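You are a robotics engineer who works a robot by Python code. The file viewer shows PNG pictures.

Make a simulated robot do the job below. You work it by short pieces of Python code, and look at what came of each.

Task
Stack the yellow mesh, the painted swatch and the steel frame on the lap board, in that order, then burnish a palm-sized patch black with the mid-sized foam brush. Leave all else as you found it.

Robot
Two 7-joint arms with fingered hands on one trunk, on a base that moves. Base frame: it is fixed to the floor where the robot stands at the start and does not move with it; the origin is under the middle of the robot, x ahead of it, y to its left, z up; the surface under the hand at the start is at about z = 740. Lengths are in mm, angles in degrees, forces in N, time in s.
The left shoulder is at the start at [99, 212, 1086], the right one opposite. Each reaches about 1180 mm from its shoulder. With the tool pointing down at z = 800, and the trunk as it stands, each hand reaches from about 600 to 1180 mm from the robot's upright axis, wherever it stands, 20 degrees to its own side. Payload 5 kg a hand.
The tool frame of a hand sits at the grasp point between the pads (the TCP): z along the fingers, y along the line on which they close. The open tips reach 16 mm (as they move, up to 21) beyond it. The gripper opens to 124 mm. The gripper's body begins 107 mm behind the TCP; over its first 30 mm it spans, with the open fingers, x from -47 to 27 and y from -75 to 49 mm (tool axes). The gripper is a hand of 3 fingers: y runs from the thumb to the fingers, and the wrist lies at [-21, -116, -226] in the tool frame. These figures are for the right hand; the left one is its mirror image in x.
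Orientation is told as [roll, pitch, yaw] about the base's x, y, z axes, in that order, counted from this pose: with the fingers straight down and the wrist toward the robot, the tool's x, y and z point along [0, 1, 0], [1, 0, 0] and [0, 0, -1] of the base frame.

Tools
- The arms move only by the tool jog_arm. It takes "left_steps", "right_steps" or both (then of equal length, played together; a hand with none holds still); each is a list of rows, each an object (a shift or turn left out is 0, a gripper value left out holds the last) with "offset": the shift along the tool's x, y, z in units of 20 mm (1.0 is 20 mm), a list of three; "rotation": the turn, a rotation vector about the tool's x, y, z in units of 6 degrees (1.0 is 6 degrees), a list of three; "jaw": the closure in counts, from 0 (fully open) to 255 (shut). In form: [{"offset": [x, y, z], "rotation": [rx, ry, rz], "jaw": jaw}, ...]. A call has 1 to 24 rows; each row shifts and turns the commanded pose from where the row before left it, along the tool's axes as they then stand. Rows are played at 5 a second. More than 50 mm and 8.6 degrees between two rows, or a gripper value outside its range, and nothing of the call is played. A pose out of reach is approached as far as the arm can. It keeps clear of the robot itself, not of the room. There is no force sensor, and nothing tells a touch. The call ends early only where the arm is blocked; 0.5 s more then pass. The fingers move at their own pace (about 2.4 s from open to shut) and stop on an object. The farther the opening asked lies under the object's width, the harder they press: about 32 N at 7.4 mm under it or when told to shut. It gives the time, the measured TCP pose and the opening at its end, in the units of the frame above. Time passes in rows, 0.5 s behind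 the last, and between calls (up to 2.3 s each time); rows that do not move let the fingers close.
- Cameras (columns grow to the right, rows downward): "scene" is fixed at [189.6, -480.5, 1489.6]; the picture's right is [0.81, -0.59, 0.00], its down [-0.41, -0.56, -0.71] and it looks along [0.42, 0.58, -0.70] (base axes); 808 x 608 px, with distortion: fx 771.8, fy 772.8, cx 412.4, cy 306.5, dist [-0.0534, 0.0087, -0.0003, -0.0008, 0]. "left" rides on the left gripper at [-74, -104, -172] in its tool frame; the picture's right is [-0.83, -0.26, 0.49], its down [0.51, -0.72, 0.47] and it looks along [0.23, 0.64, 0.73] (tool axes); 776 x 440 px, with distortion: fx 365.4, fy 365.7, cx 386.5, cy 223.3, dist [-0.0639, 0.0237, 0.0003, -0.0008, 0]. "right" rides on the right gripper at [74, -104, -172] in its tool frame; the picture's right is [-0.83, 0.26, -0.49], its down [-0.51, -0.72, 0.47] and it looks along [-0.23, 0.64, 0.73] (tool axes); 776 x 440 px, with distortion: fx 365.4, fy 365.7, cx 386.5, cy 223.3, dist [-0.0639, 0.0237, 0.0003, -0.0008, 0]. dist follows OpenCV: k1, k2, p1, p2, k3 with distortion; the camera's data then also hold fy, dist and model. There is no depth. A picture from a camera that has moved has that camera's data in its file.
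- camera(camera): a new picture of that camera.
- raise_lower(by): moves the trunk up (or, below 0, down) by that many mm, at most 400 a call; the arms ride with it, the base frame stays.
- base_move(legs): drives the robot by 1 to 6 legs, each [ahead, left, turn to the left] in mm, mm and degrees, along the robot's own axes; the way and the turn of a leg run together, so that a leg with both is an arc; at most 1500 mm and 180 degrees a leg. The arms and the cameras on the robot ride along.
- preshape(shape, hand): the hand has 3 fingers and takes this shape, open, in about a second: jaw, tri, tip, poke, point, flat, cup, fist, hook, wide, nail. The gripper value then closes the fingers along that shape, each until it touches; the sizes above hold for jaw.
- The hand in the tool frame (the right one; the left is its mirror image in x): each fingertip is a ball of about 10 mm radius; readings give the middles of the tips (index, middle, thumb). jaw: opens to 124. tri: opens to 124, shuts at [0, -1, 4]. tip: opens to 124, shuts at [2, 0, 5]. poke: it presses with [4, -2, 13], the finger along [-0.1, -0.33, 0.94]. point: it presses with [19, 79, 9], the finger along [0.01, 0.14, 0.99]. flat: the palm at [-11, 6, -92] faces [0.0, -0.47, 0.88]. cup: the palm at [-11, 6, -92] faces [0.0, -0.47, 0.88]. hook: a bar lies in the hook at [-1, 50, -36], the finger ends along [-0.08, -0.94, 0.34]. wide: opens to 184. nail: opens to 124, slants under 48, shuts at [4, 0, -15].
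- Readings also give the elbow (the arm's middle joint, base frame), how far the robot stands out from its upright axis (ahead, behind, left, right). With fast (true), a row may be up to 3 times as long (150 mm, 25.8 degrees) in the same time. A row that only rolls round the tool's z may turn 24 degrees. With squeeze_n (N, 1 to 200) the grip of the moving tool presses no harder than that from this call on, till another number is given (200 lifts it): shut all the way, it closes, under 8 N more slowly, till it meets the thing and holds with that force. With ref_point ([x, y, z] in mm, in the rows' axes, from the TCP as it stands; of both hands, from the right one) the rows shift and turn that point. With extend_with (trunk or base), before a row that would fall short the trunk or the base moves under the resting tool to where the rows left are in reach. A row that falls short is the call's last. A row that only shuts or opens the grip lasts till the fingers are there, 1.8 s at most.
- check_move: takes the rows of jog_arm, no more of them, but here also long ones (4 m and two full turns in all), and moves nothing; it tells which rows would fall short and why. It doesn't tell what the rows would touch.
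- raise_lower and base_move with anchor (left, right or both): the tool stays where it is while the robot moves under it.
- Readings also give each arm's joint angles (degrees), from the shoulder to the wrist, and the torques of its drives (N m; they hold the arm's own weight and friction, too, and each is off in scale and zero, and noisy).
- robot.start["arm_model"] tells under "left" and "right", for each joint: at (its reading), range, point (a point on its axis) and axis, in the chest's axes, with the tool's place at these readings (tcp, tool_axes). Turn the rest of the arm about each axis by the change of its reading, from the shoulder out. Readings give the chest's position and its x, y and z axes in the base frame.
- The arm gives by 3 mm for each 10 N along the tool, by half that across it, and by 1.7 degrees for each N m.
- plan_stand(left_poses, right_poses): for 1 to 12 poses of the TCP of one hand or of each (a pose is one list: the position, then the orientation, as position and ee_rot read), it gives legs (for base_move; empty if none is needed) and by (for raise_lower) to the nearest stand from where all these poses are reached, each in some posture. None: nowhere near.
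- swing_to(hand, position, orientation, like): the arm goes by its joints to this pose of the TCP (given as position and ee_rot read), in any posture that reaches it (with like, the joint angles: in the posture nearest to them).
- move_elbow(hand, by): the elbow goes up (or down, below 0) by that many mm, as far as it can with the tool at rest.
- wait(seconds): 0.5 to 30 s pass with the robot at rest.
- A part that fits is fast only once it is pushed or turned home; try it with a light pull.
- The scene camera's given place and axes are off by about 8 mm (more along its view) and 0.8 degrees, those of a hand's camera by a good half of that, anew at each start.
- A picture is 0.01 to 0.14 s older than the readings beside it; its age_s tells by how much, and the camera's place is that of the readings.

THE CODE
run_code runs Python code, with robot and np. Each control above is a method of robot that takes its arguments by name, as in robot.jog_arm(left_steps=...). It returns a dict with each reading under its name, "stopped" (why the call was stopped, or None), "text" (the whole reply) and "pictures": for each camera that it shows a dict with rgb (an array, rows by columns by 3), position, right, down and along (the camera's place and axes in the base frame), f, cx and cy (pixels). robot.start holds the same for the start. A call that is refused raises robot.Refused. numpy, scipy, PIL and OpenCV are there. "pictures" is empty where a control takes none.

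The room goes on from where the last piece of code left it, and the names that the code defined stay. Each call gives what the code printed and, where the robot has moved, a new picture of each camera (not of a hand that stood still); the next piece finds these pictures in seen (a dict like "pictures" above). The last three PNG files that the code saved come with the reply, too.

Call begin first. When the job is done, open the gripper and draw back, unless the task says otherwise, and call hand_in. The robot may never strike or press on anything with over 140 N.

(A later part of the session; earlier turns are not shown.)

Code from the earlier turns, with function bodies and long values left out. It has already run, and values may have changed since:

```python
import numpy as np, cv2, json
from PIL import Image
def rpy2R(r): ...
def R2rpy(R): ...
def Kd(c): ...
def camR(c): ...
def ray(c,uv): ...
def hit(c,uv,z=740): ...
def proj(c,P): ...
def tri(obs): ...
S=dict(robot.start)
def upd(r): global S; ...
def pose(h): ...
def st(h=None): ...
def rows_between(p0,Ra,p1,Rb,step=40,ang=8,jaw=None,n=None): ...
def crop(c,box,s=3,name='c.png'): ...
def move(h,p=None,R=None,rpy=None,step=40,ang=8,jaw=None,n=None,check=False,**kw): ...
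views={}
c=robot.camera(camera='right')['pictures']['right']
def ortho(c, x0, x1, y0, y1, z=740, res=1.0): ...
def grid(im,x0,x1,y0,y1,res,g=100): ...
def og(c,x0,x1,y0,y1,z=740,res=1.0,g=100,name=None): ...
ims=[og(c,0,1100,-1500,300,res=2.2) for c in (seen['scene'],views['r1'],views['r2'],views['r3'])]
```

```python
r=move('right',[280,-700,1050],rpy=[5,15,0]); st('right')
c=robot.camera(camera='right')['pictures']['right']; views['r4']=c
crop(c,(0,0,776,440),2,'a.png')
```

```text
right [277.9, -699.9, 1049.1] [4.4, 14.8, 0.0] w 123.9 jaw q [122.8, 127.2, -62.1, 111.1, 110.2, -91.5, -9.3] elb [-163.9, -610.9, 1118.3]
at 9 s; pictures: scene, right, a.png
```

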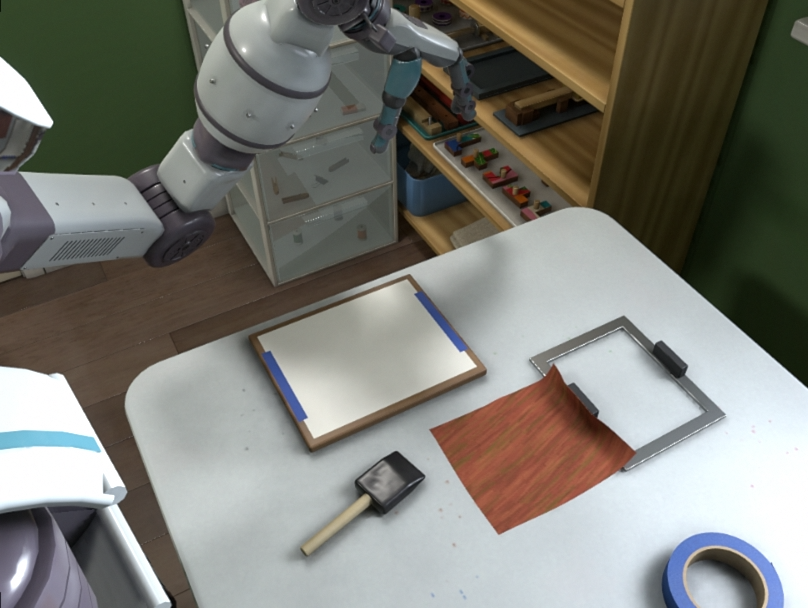

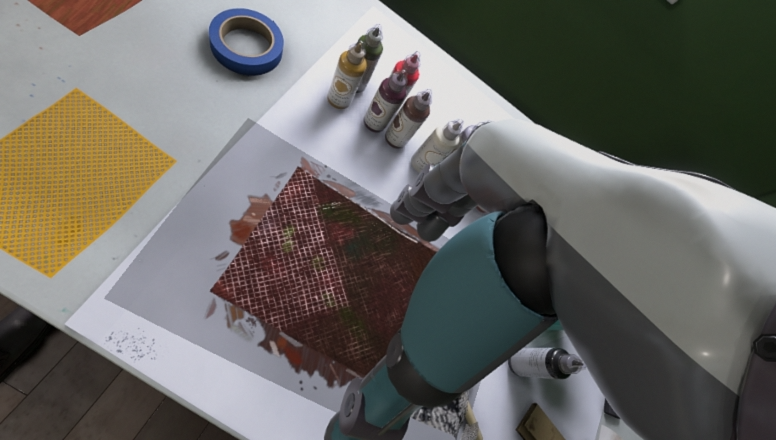

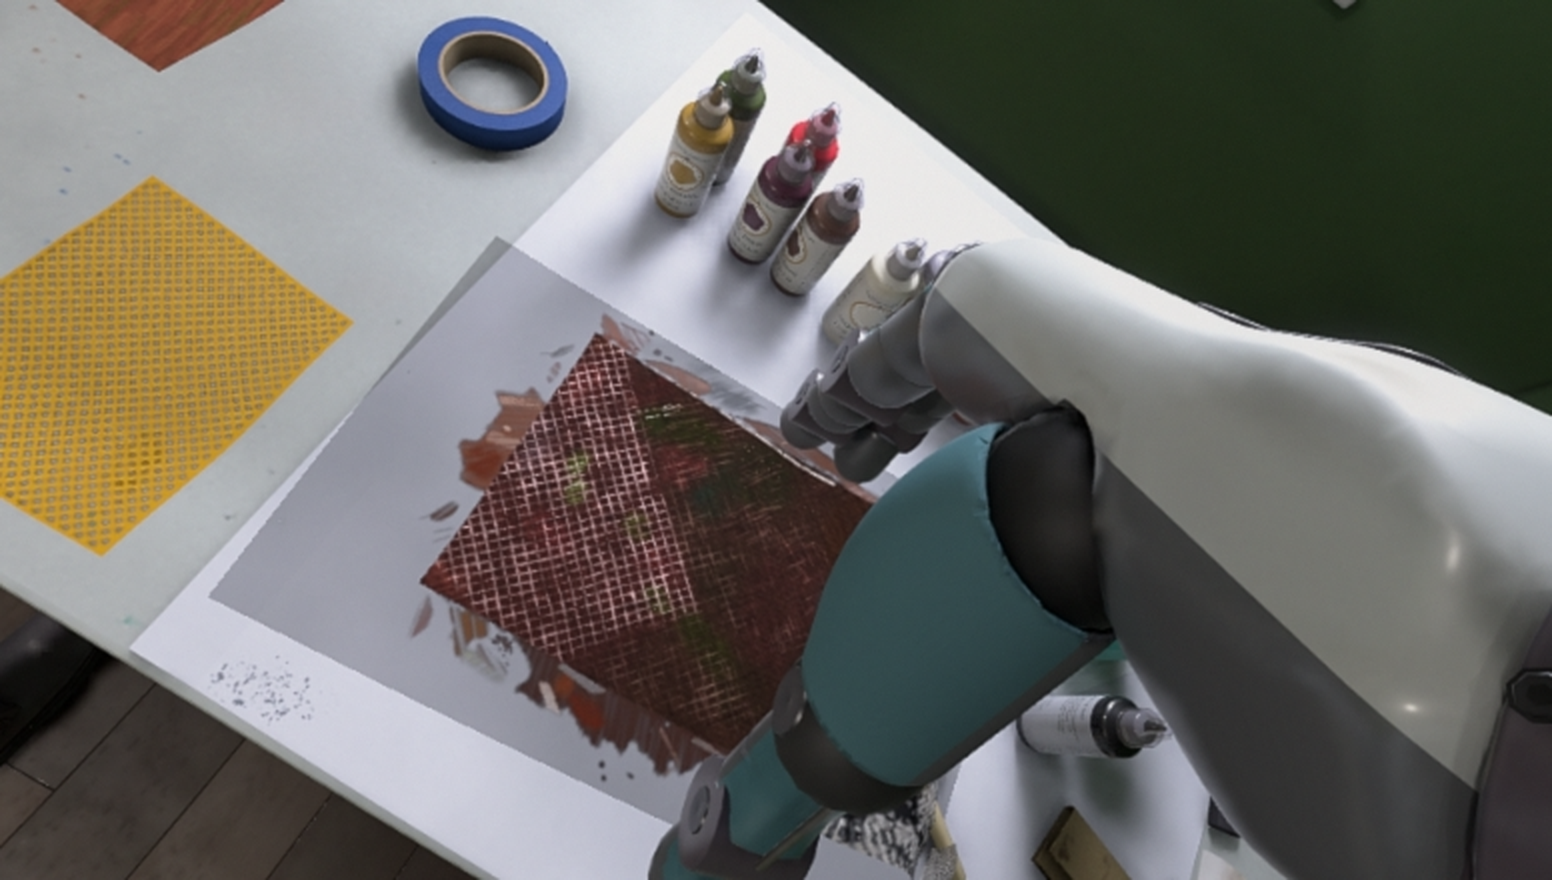

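```python
print(hit(views['r4'],[(76,88),(176,161),(51,277)],740))
for p,rpy in [([150,-950,1050],[0,15,-70]),([120,-900,1050],[0,0,-75]),([150,-950,1050],[-10,10,-70])]:
    print(p,rpy,move('right',p,rpy=rpy,check=True))
# table right end / wall
print(hit(views['r3'],[(395,42),(470,127),(480,375),(302,60)],740))
```

```text
[[ 426.7 -273.9  740. ]
 [ 400.3 -434.7  740. ]
 [ 206.9 -405.1  740. ]]
[150, -950, 1050] [0, 15, -70] every row is in reach
right fingertips at the last pose, as now bent (base frame): [[180.0, -1009.0, 1026.0], [157.0, -1018.0, 1025.0], [125.0, -883.0, 1066.0]]
[120, -900, 1050] [0, 0, -75] every row is in reach
right fingertips at the last pose, as now bent (base frame): [[146.0, -965.0, 1045.0], [122.0, -972.0, 1044.0], [101.0, -829.0, 1047.0]]
[150, -950, 1050] [-10, 10, -70] every row is in reach
right fingertips at the last pose, as now bent (base frame): [[180.0, -1011.0, 1031.0], [157.0, -1021.0, 1034.0], [125.0, -882.0, 1060.0]]
[[  740.9 -1652.    740. ]
 [  408.9 -1621.4   740. ]
 [   63.6 -1044.6   740. ]
 [  766.7 -1286.9   740. ]]
at 9 s; pictures: scene
```

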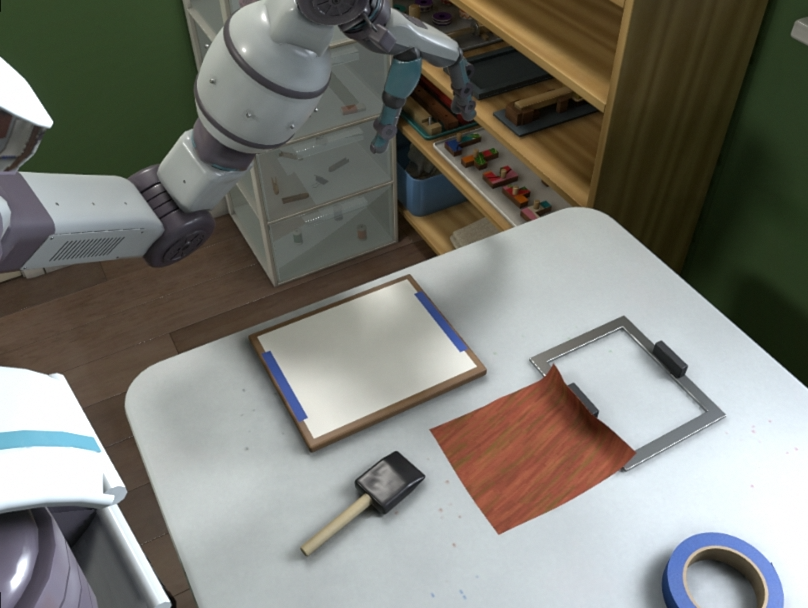

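```python
r=move('right',[150,-950,1050],rpy=[0,15,-70]); st('right')
c=robot.camera(camera='right')['pictures']['right']; views['r5']=c
crop(c,(0,0,776,440),2,'a.png')
```

```text
right [147.8, -948.4, 1047.6] [0.2, 15.2, -70.1] w 123.9 jaw q [111.7, 131.2, -64.3, 85.2, 88.8, -85.8, 26.8] elb [-181.4, -592.4, 1175.2]
at 12 s; pictures: scene, right, a.png
```

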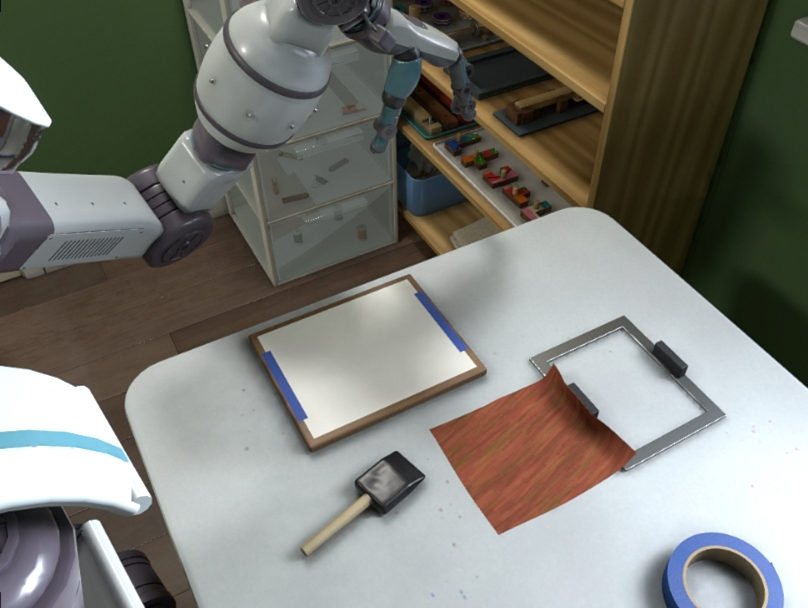

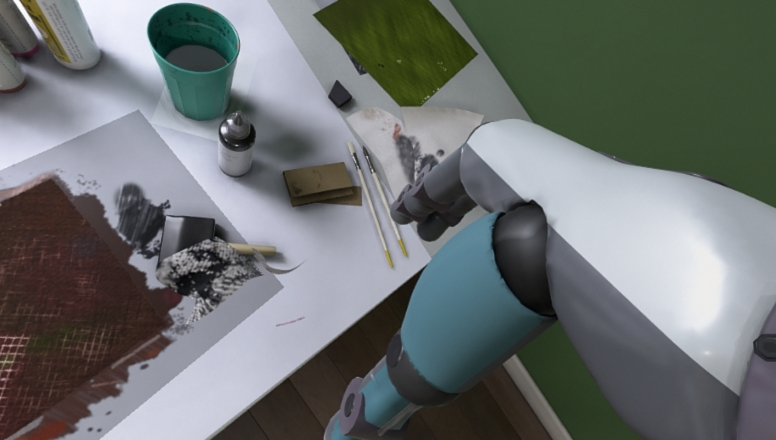

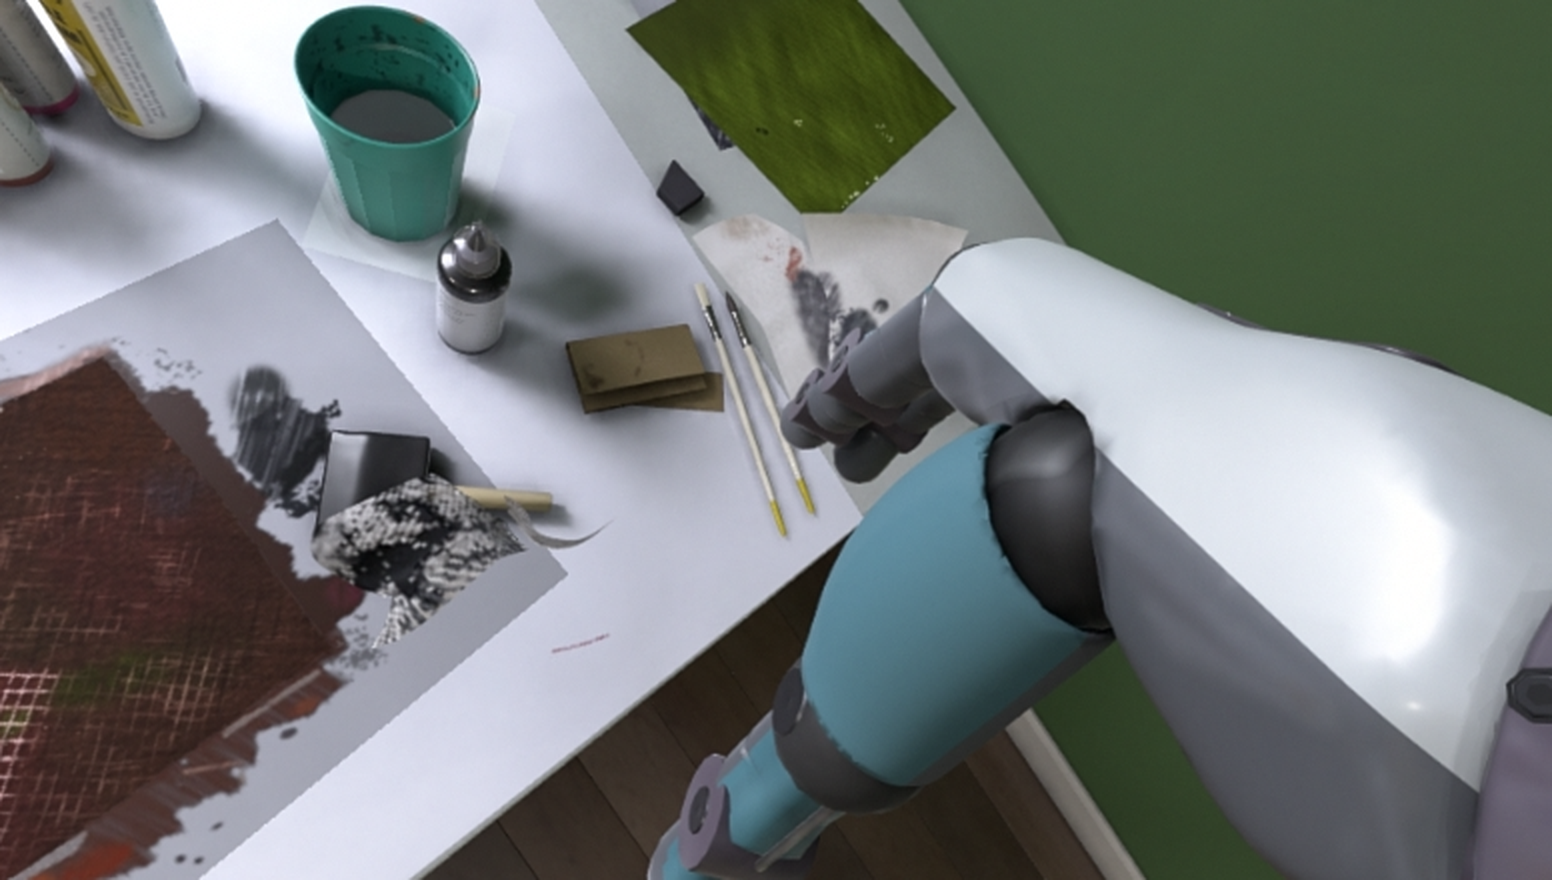

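```python
a=og(views['r5'],50,550,-1500,-800,z=755,res=0.6,g=50)
Image.fromarray(a).save('a.png')
a=og(seen['scene'],300,550,-200,50,z=755,res=0.4,g=50)
Image.fromarray(a).save('b.png')
```

```text
at 12 s; pictures: a.png, b.png
```

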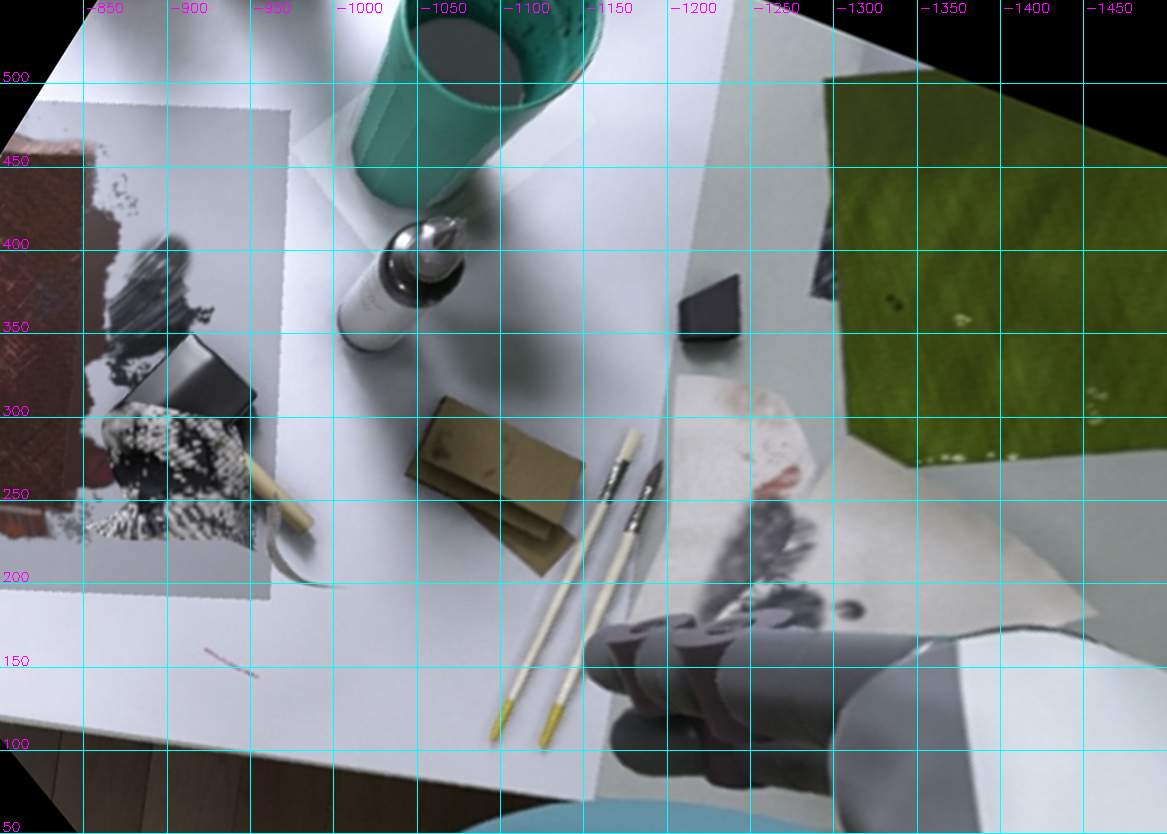

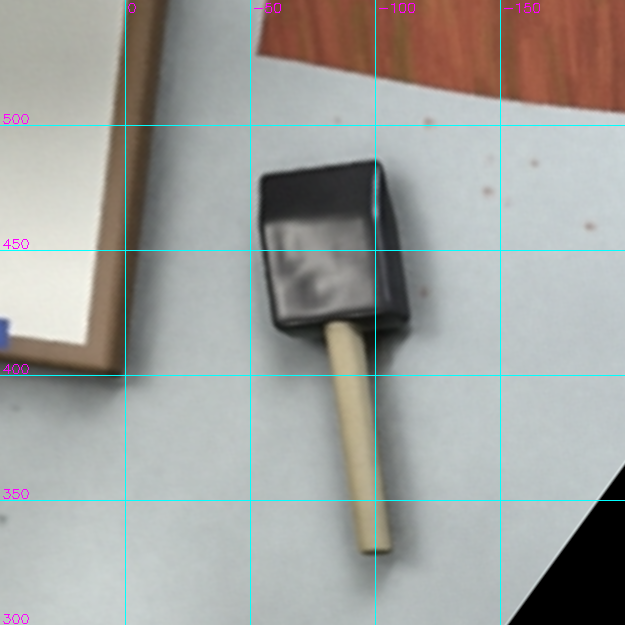

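```python
for p,rpy in [([50,-850,1050],[0,-10,-170]),([50,-850,1050],[0,0,-160]),([0,-850,1050],[0,-20,-150])]:
    print(p,rpy,move('right',p,rpy=rpy,check=True))
```

```text
[50, -850, 1050] [0, -10, -170] every row is in reach
right fingertips at the last pose, as now bent (base frame): [[-16.0, -871.0, 1060.0], [-22.0, -847.0, 1059.0], [121.0, -838.0, 1037.0]]
[50, -850, 1050] [0, 0, -160] every row is in reach
right fingertips at the last pose, as now bent (base frame): [[-12.0, -883.0, 1048.0], [-22.0, -860.0, 1047.0], [119.0, -826.0, 1049.0]]
[0, -850, 1050] [0, -20, -150] every row is in reach
right fingertips at the last pose, as now bent (base frame): [[-53.0, -892.0, 1072.0], [-67.0, -871.0, 1072.0], [59.0, -817.0, 1025.0]]
at 12 s; pictures: scene
```

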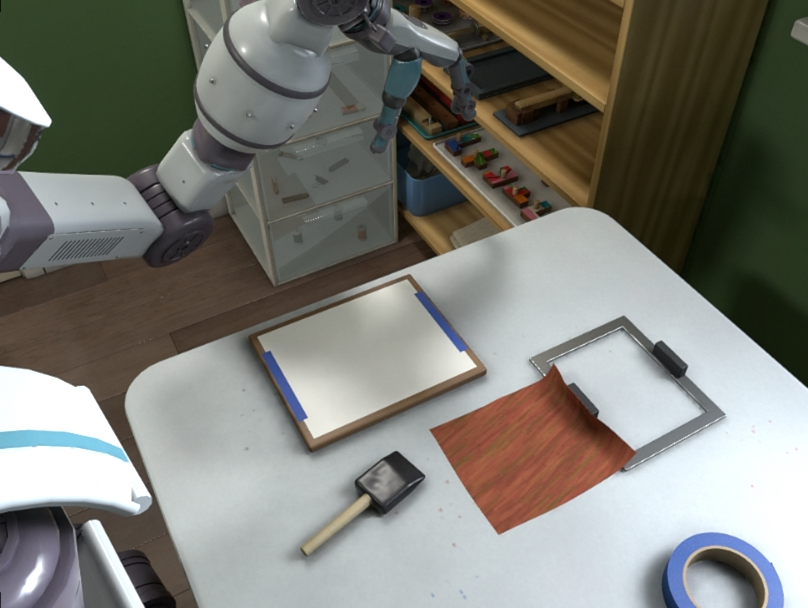

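```python
r=move('right',[100,-880,1050],rpy=[0,0,-140]); st('right')
c=robot.camera(camera='right')['pictures']['right']; views['r6']=c
crop(c,(0,0,776,440),1,'a.png')
print(move('right',[50,-850,1050],rpy=[0,0,-200],check=True))
```

```text
right [101.5, -879.7, 1050.7] [0.3, -0.6, -140.2] w 123.9 jaw q [100.2, 138.5, -64.3, 106.2, 74.9, -104.8, 107.2] elb [-197.4, -553.7, 1247.6]
every row is in reach
right fingertips at the last pose, as now bent (base frame): [[-20.0, -835.0, 1047.0], [-12.0, -811.0, 1046.0], [117.0, -875.0, 1049.0]]
at 14 s; pictures: scene, right, a.png
```

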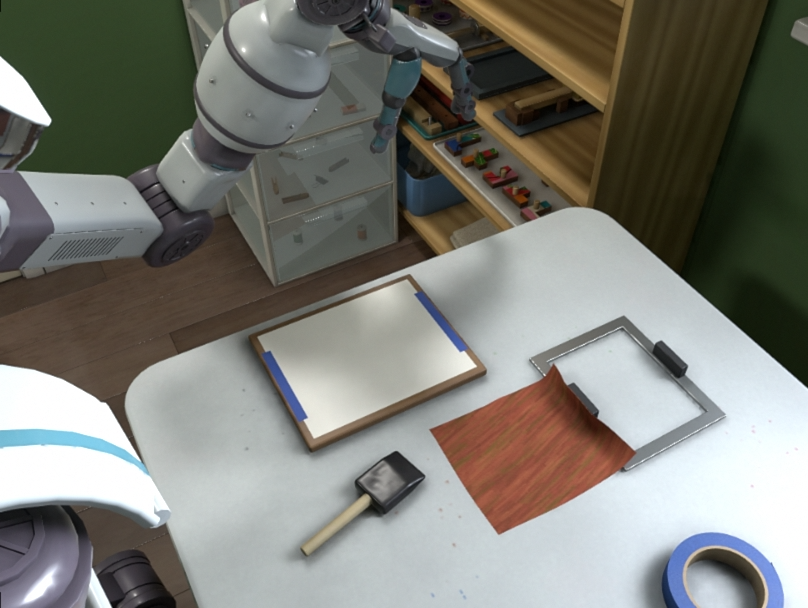

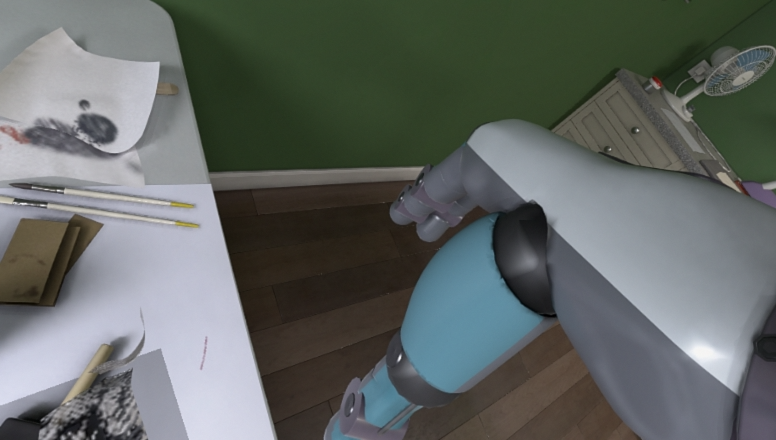

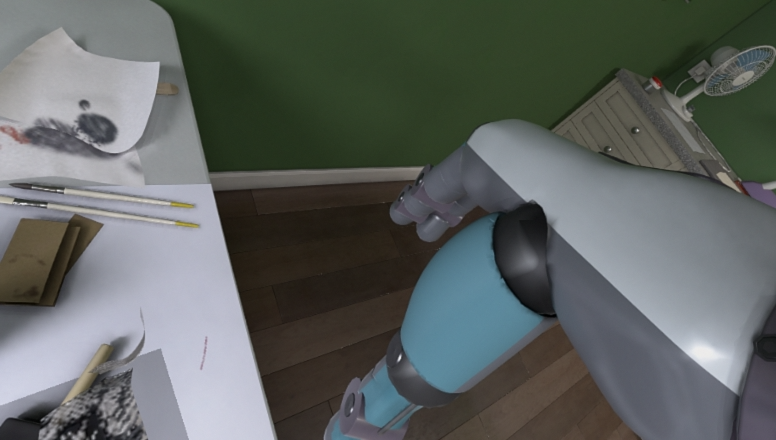

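```python
print(hit(views['r6'],[(158,89),(177,89),(177,84),(177,95)],746))
r=move('right',[50,-850,1050],rpy=[0,0,-200]); st('right')
c=robot.camera(camera='right')['pictures']['right']; views['r7']=c
a=og(c,-2000,300,-1700,900,z=0,res=3,g=200,name='a.png')
```

```text
[[   86.  -1346.9   746. ]
 [   58.6 -1346.7   746. ]
 [   55.4 -1357.6   746. ]
 [   62.3 -1333.9   746. ]]
right [51.1, -850.2, 1050.7] [-0.2, 0.1, 159.9] w 123.9 jaw q [71.2, 142.3, -70.1, 92.6, 114.6, -105.1, 151.8] elb [-96.8, -532.7, 1387.4]
at 16 s; pictures: scene, right, a.png
```

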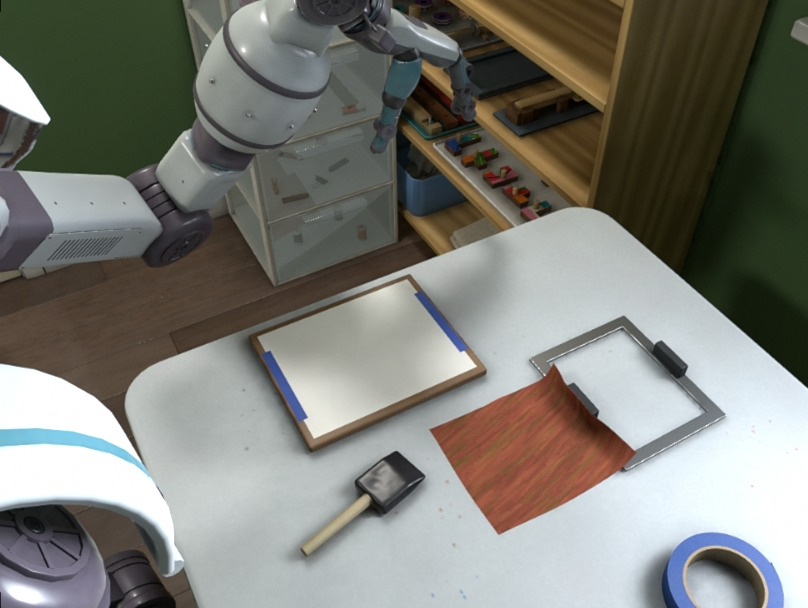

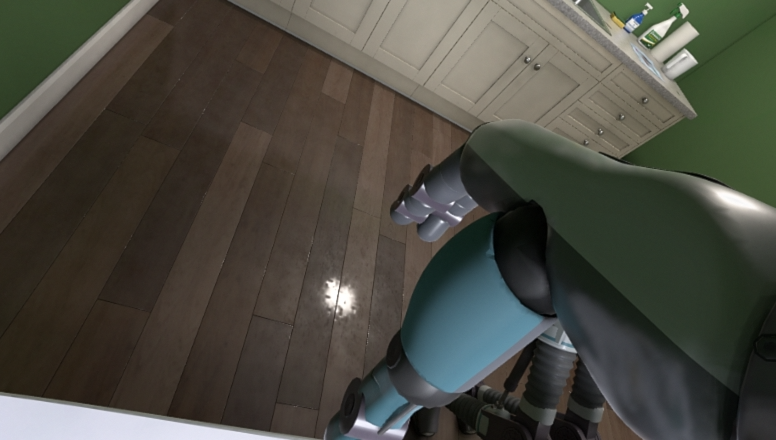

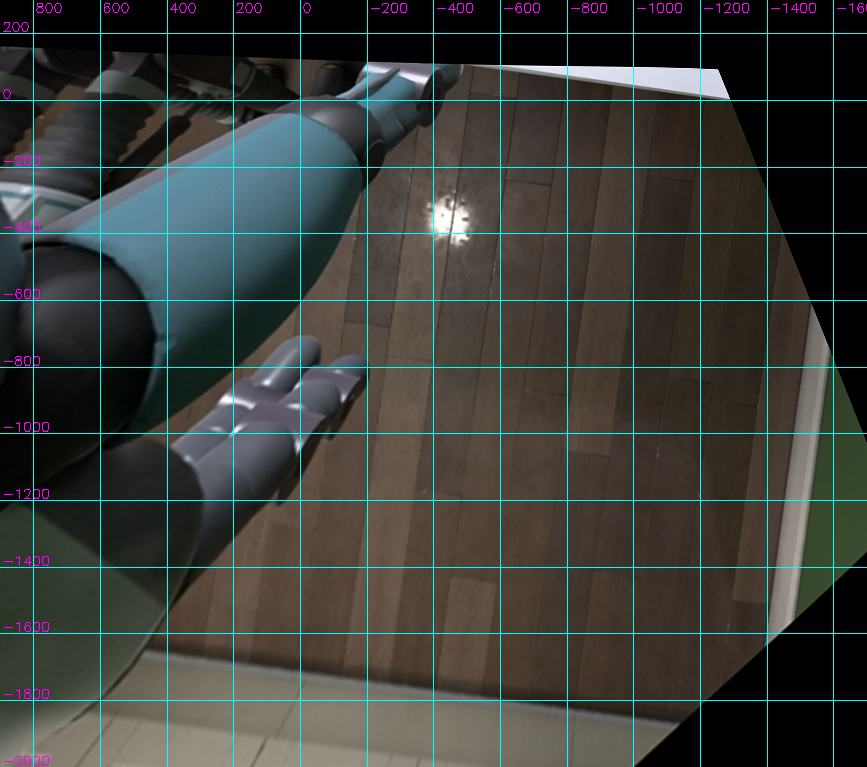

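```python
r=move('right',[150,-900,1050],rpy=[0,0,-110])
r=move('right',[350,-750,1050],rpy=[0,0,-30]); st('right')
r=upd(robot.base_move(legs=[[-350,0,0]])); print(S['robot x, y, heading'])
r=upd(robot.move_elbow(hand='left',by=200)); st()
```

```text
right [348.0, -751.0, 1050.6] [0.2, 0.0, -29.9] w 123.9 jaw q [114.6, 130.0, -61.5, 115.6, 93.4, -69.1, 20.2] elb [-174.9, -598.4, 1157.5]
[-349.1, -1.9, 0.2]
left [387.7, 217.0, 923.2] [0.0, 0.0, 0.1] w 123.8 jaw q [105.3, 54.0, -55.8, 119.0, 55.5, -90.5, 54.8] elb [37.5, 581.9, 994.2]
right [-0.6, -748.1, 1050.7] [0.3, -0.1, -29.9] w 123.9 jaw q [114.5, 130.0, -61.5, 115.6, 93.5, -69.1, 20.3] elb [-525.7, -596.8, 1160.2]
at 26 s; pictures: scene, right, left
```

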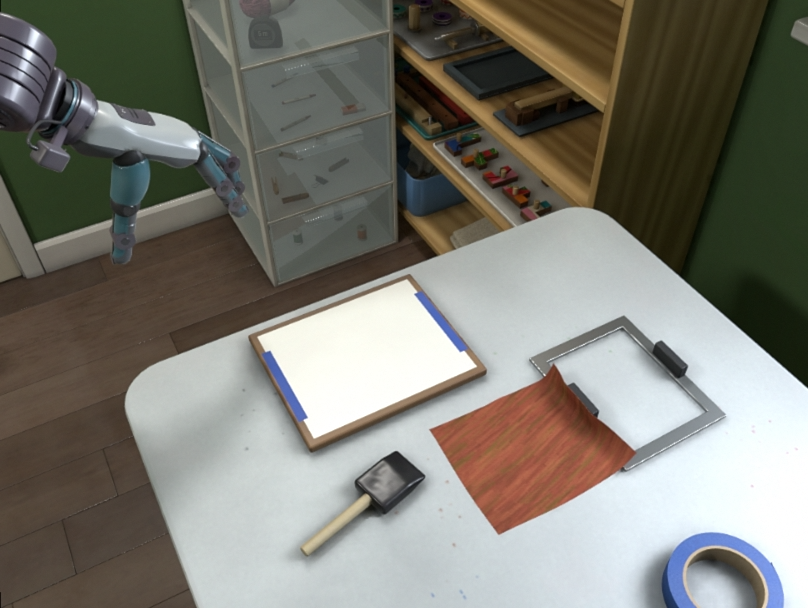

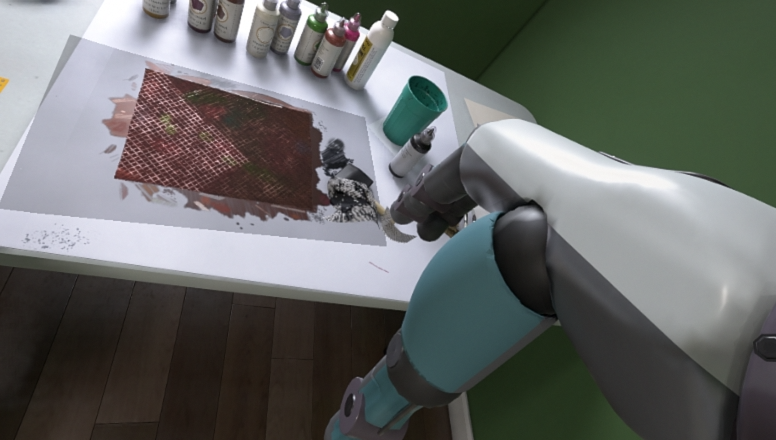

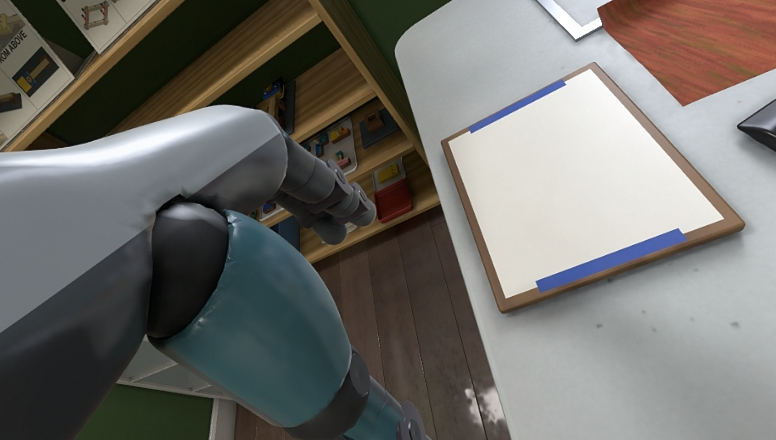

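```python
views['l1']=seen['left']; views['r8']=seen['right']; views['s1']=seen['scene']
r=move('left',[330,217,1000])
r=upd(robot.base_move(legs=[[0,-420,0]])); print(S['robot x, y, heading']); st()
print(move('right',[-40,-1370,815],rpy=[0,-55,-5],check=True))
```

```text
[-352.5, -419.0, -0.5]
left [329.8, -203.1, 1002.4] [-0.1, 0.0, -0.1] w 123.8 jaw q [110.5, 55.8, -51.3, 125.3, 63.5, -98.6, 57.8] elb [35.9, 171.9, 1030.1]
right [-4.0, -1167.7, 1050.6] [0.3, 0.1, -30.0] w 123.9 jaw q [114.5, 130.0, -61.7, 115.7, 93.4, -69.0, 20.3] elb [-527.1, -1017.8, 1163.4]
every row is in reach
right fingertips at the last pose, as now bent (base frame): [[4.0, -1366.0, 872.0], [3.0, -1391.0, 872.0], [-80.0, -1368.0, 755.0]]
at 32 s; pictures: scene, right, left
```

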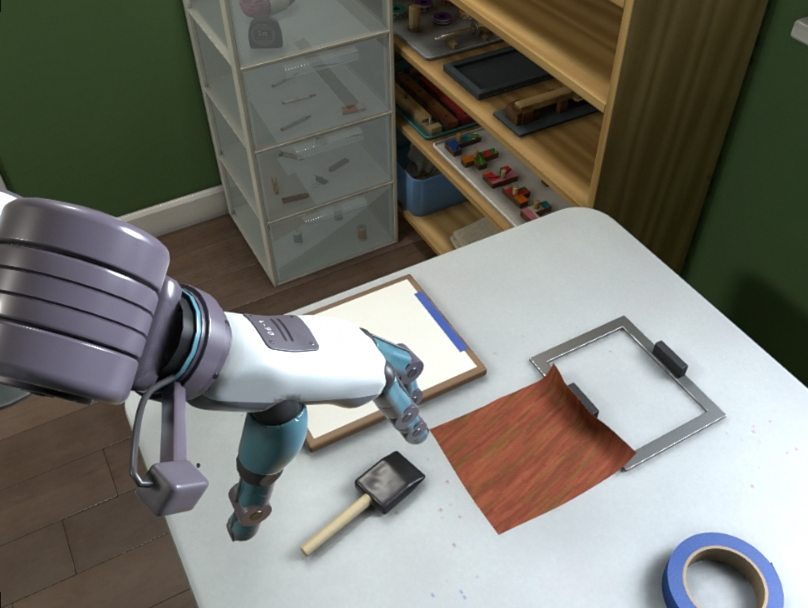

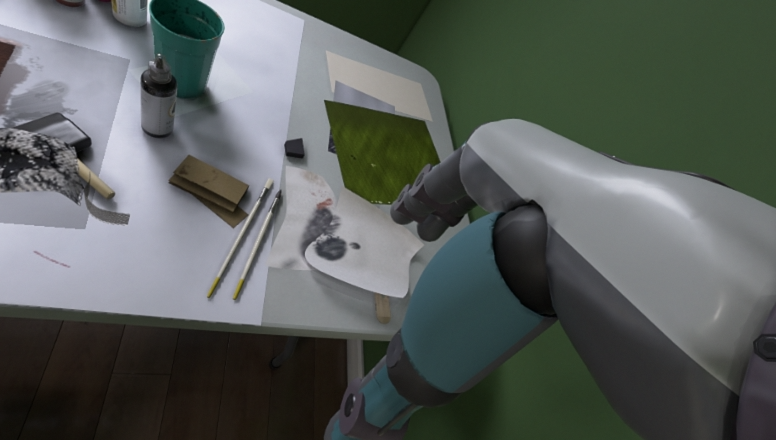

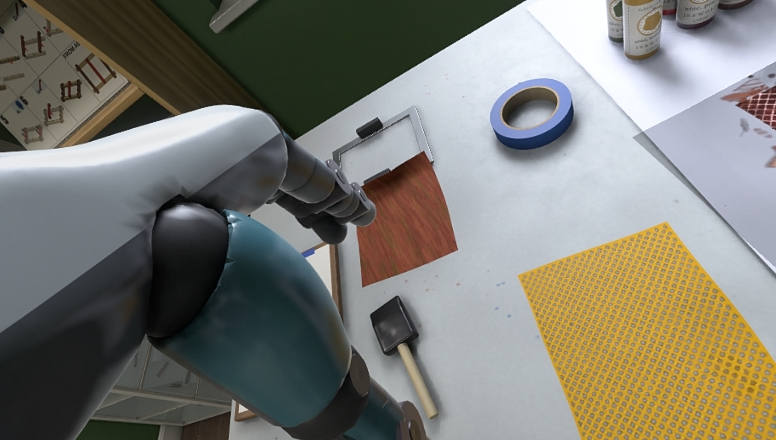

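```python
views['l2']=seen['left']; views['r9']=seen['right']
r=move('right',[-80,-1360,930],rpy=[0,-55,-5])
r=move('right',[-60,-1380,805],rpy=[0,-55,-5]); st('right')
c=robot.camera(camera='right')['pictures']['right']; views['r10']=c
print(c['position'],proj(c,[86,-1347,750]))
u,v=proj(c,[86,-1347,750])[0].astype(int)
crop(c,(u-110,v-80,u+110,v+80),5,'a.png')
```

```text
right [-61.9, -1379.9, 802.2] [0.2, -55.0, -5.1] w 123.9 jaw q [169.7, 138.5, -108.4, 70.9, 147.8, -57.9, -89.5] elb [-489.6, -976.4, 844.5]
[ -255.3 -1289.1   816.6] [[281.1 290.7]]
at 35 s; pictures: scene, right, a.png
```

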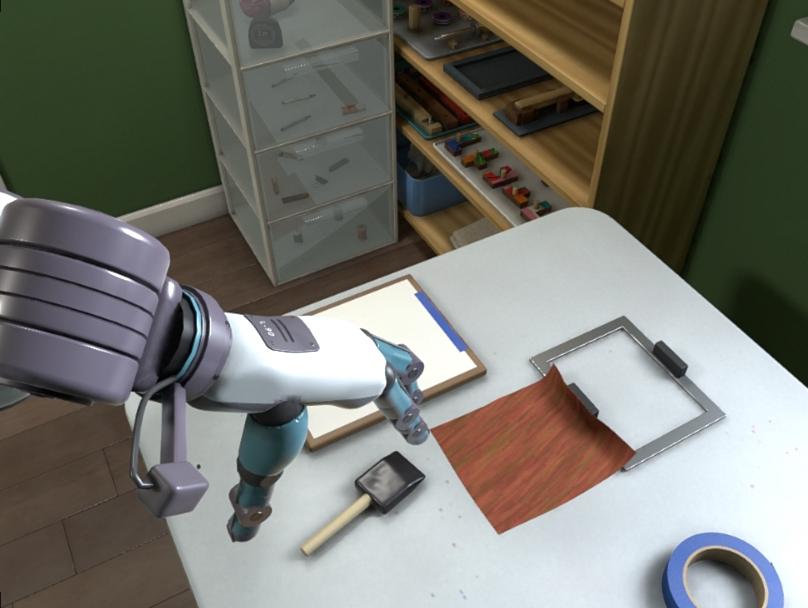

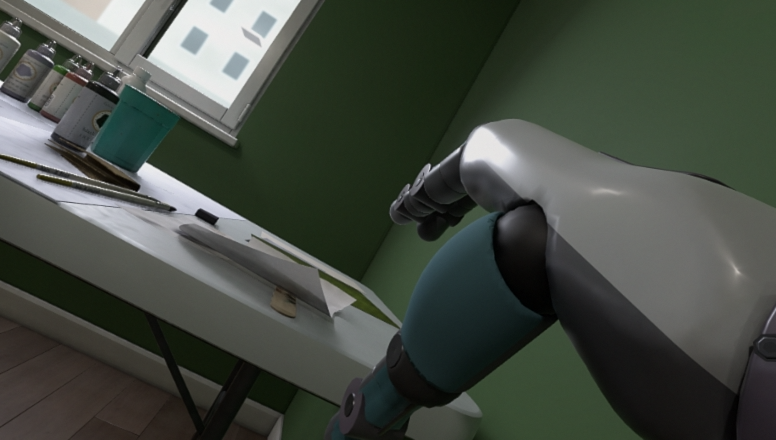

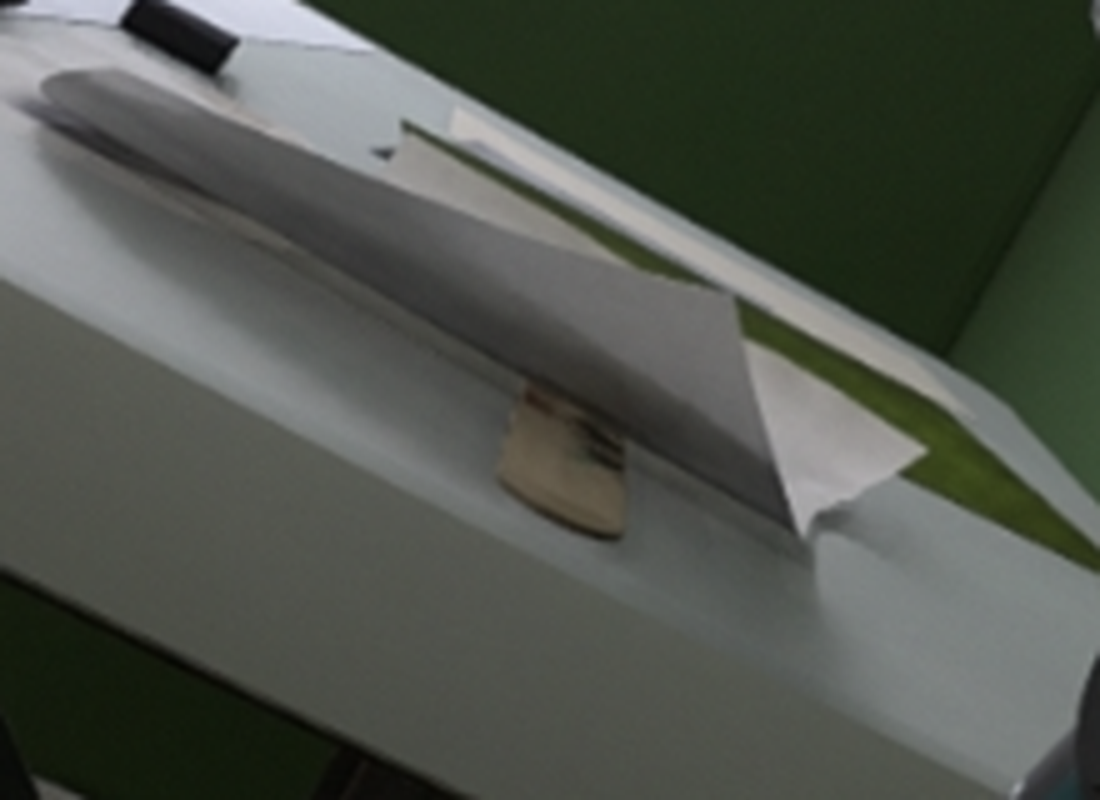

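```python
r=move('right',[-80,-1340,950],rpy=[0,-50,-5])
r=move('right',[100,-1050,1050],rpy=[0,-10,-5]); st('right')
r=upd(robot.base_move(legs=[[0,400,0]])); print(S['robot x, y, heading']); 
r=move('right',[230,-480,1000],rpy=[0,0,0]); st()
```

```text
right [96.4, -1048.6, 1052.5] [-0.4, -9.6, -4.8] w 123.9 jaw q [81.8, 138.8, -52.1, 123.8, 123.3, -30.2, -5.4] elb [-480.5, -966.2, 1340.6]
[-353.9, -24.9, -0.2]
left [331.0, 186.2, 1001.2] [0.0, 0.0, -0.2] w 123.8 jaw q [110.5, 55.9, -51.4, 125.3, 63.5, -98.5, 57.8] elb [37.7, 565.3, 1030.4]
right [231.7, -478.3, 997.6] [0.2, -0.1, 0.0] w 124.0 jaw q [47.0, 132.0, -18.1, 127.6, 100.9, -30.1, 34.4] elb [-280.4, -599.8, 1399.9]
at 46 s; pictures: scene, right, left
```

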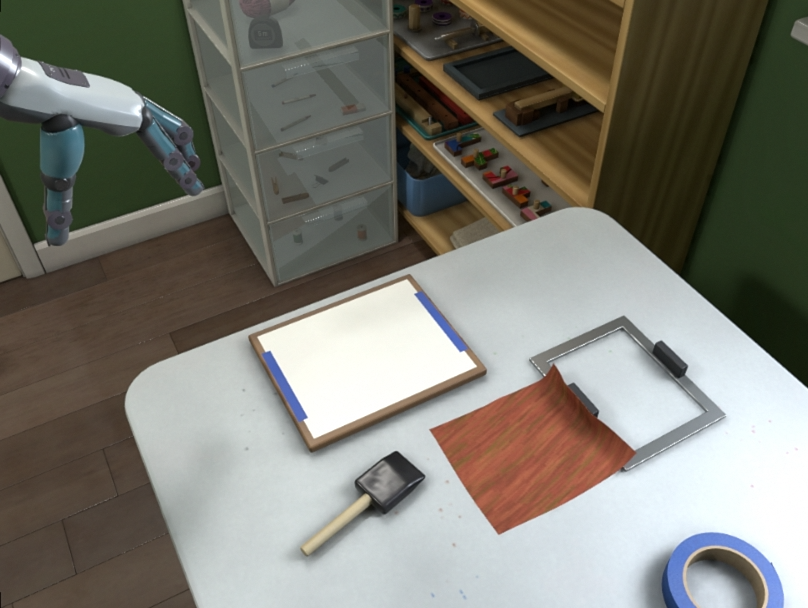

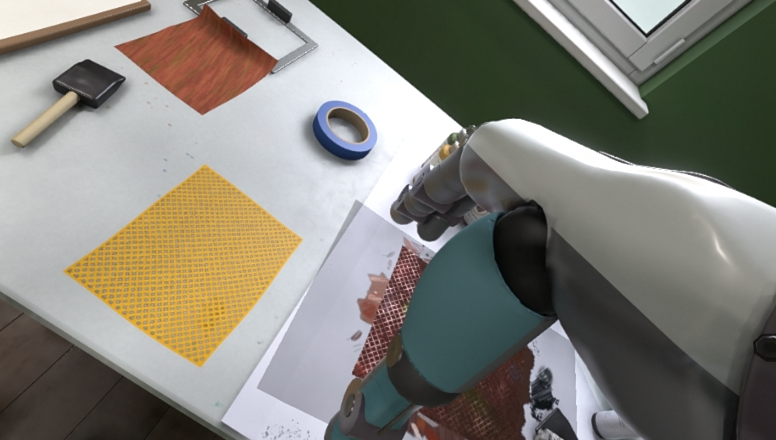

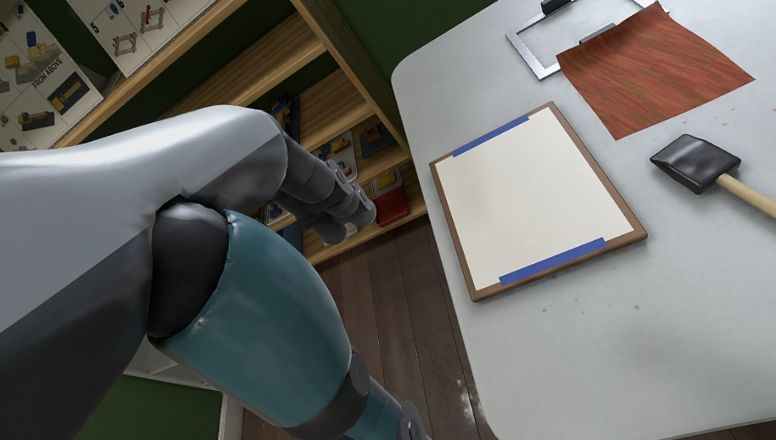

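```python
def snap(h,name=None):
    c=robot.camera(camera=h)['pictures'][h]
    if h!='scene':
        p,R=pose(h); c['tcp']=p; c['Rt']=R
    if name: views[name]=c
    return c
snap('right','A0'); snap('left','B0'); snap('scene','S')
r=upd(robot.move_elbow(hand='right',by=-250)); st('right')
for nm,p,rpy in [('A1',[400,-330,980],[0,0,10]),('A2',[330,-130,980],[0,0,0]),('A3',[520,-280,950],[0,0,0]),('A4',[270,-330,950],[0,0,-50])]:
    t=move('right',p,rpy=rpy,check=True)
    if not t.startswith('every'): print(nm,t); continue
    move('right',p,rpy=rpy); snap('right',nm); st('right')
ks=[k for k in ['A1','A2','A3','A4'] if k in views]
ims=[views[k]['rgb'] for k in ks]
while len(ims)<4: ims.append(ims[0]*0)
Image.fromarray(np.vstack([np.hstack(ims[:2]),np.hstack(ims[2:])])).save('m.png')
```

```text
right [232.0, -477.9, 997.6] [0.1, 0.0, 0.0] w 124.0 jaw q [78.9, 98.0, -27.6, 127.7, 83.2, -67.8, 36.5] elb [-264.7, -712.0, 1145.3]
right [399.2, -332.4, 979.4] [-0.3, 0.1, 10.2] w 124.0 jaw q [96.2, 56.0, -36.4, 112.8, 63.2, -91.0, 30.7] elb [6.1, -624.3, 974.1]
right [328.1, -130.2, 980.6] [0.2, 0.1, -0.2] w 124.0 jaw q [111.7, 42.4, -57.3, 125.3, 57.0, -104.0, 67.9] elb [114.6, -538.5, 1018.2]
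right [524.0, -278.3, 950.5] [0.0, -0.1, -0.1] w 124.0 jaw q [110.3, 46.2, -56.8, 96.2, 55.8, -84.7, 40.9] elb [91.1, -562.8, 1015.3]
right [266.6, -330.3, 949.7] [0.6, -0.2, -49.9] w 124.0 jaw q [124.8, 63.4, -75.9, 132.7, 62.8, -115.1, 108.4] elb [-8.2, -653.8, 1095.1]
at 56 s; pictures: scene, right, m.png
```

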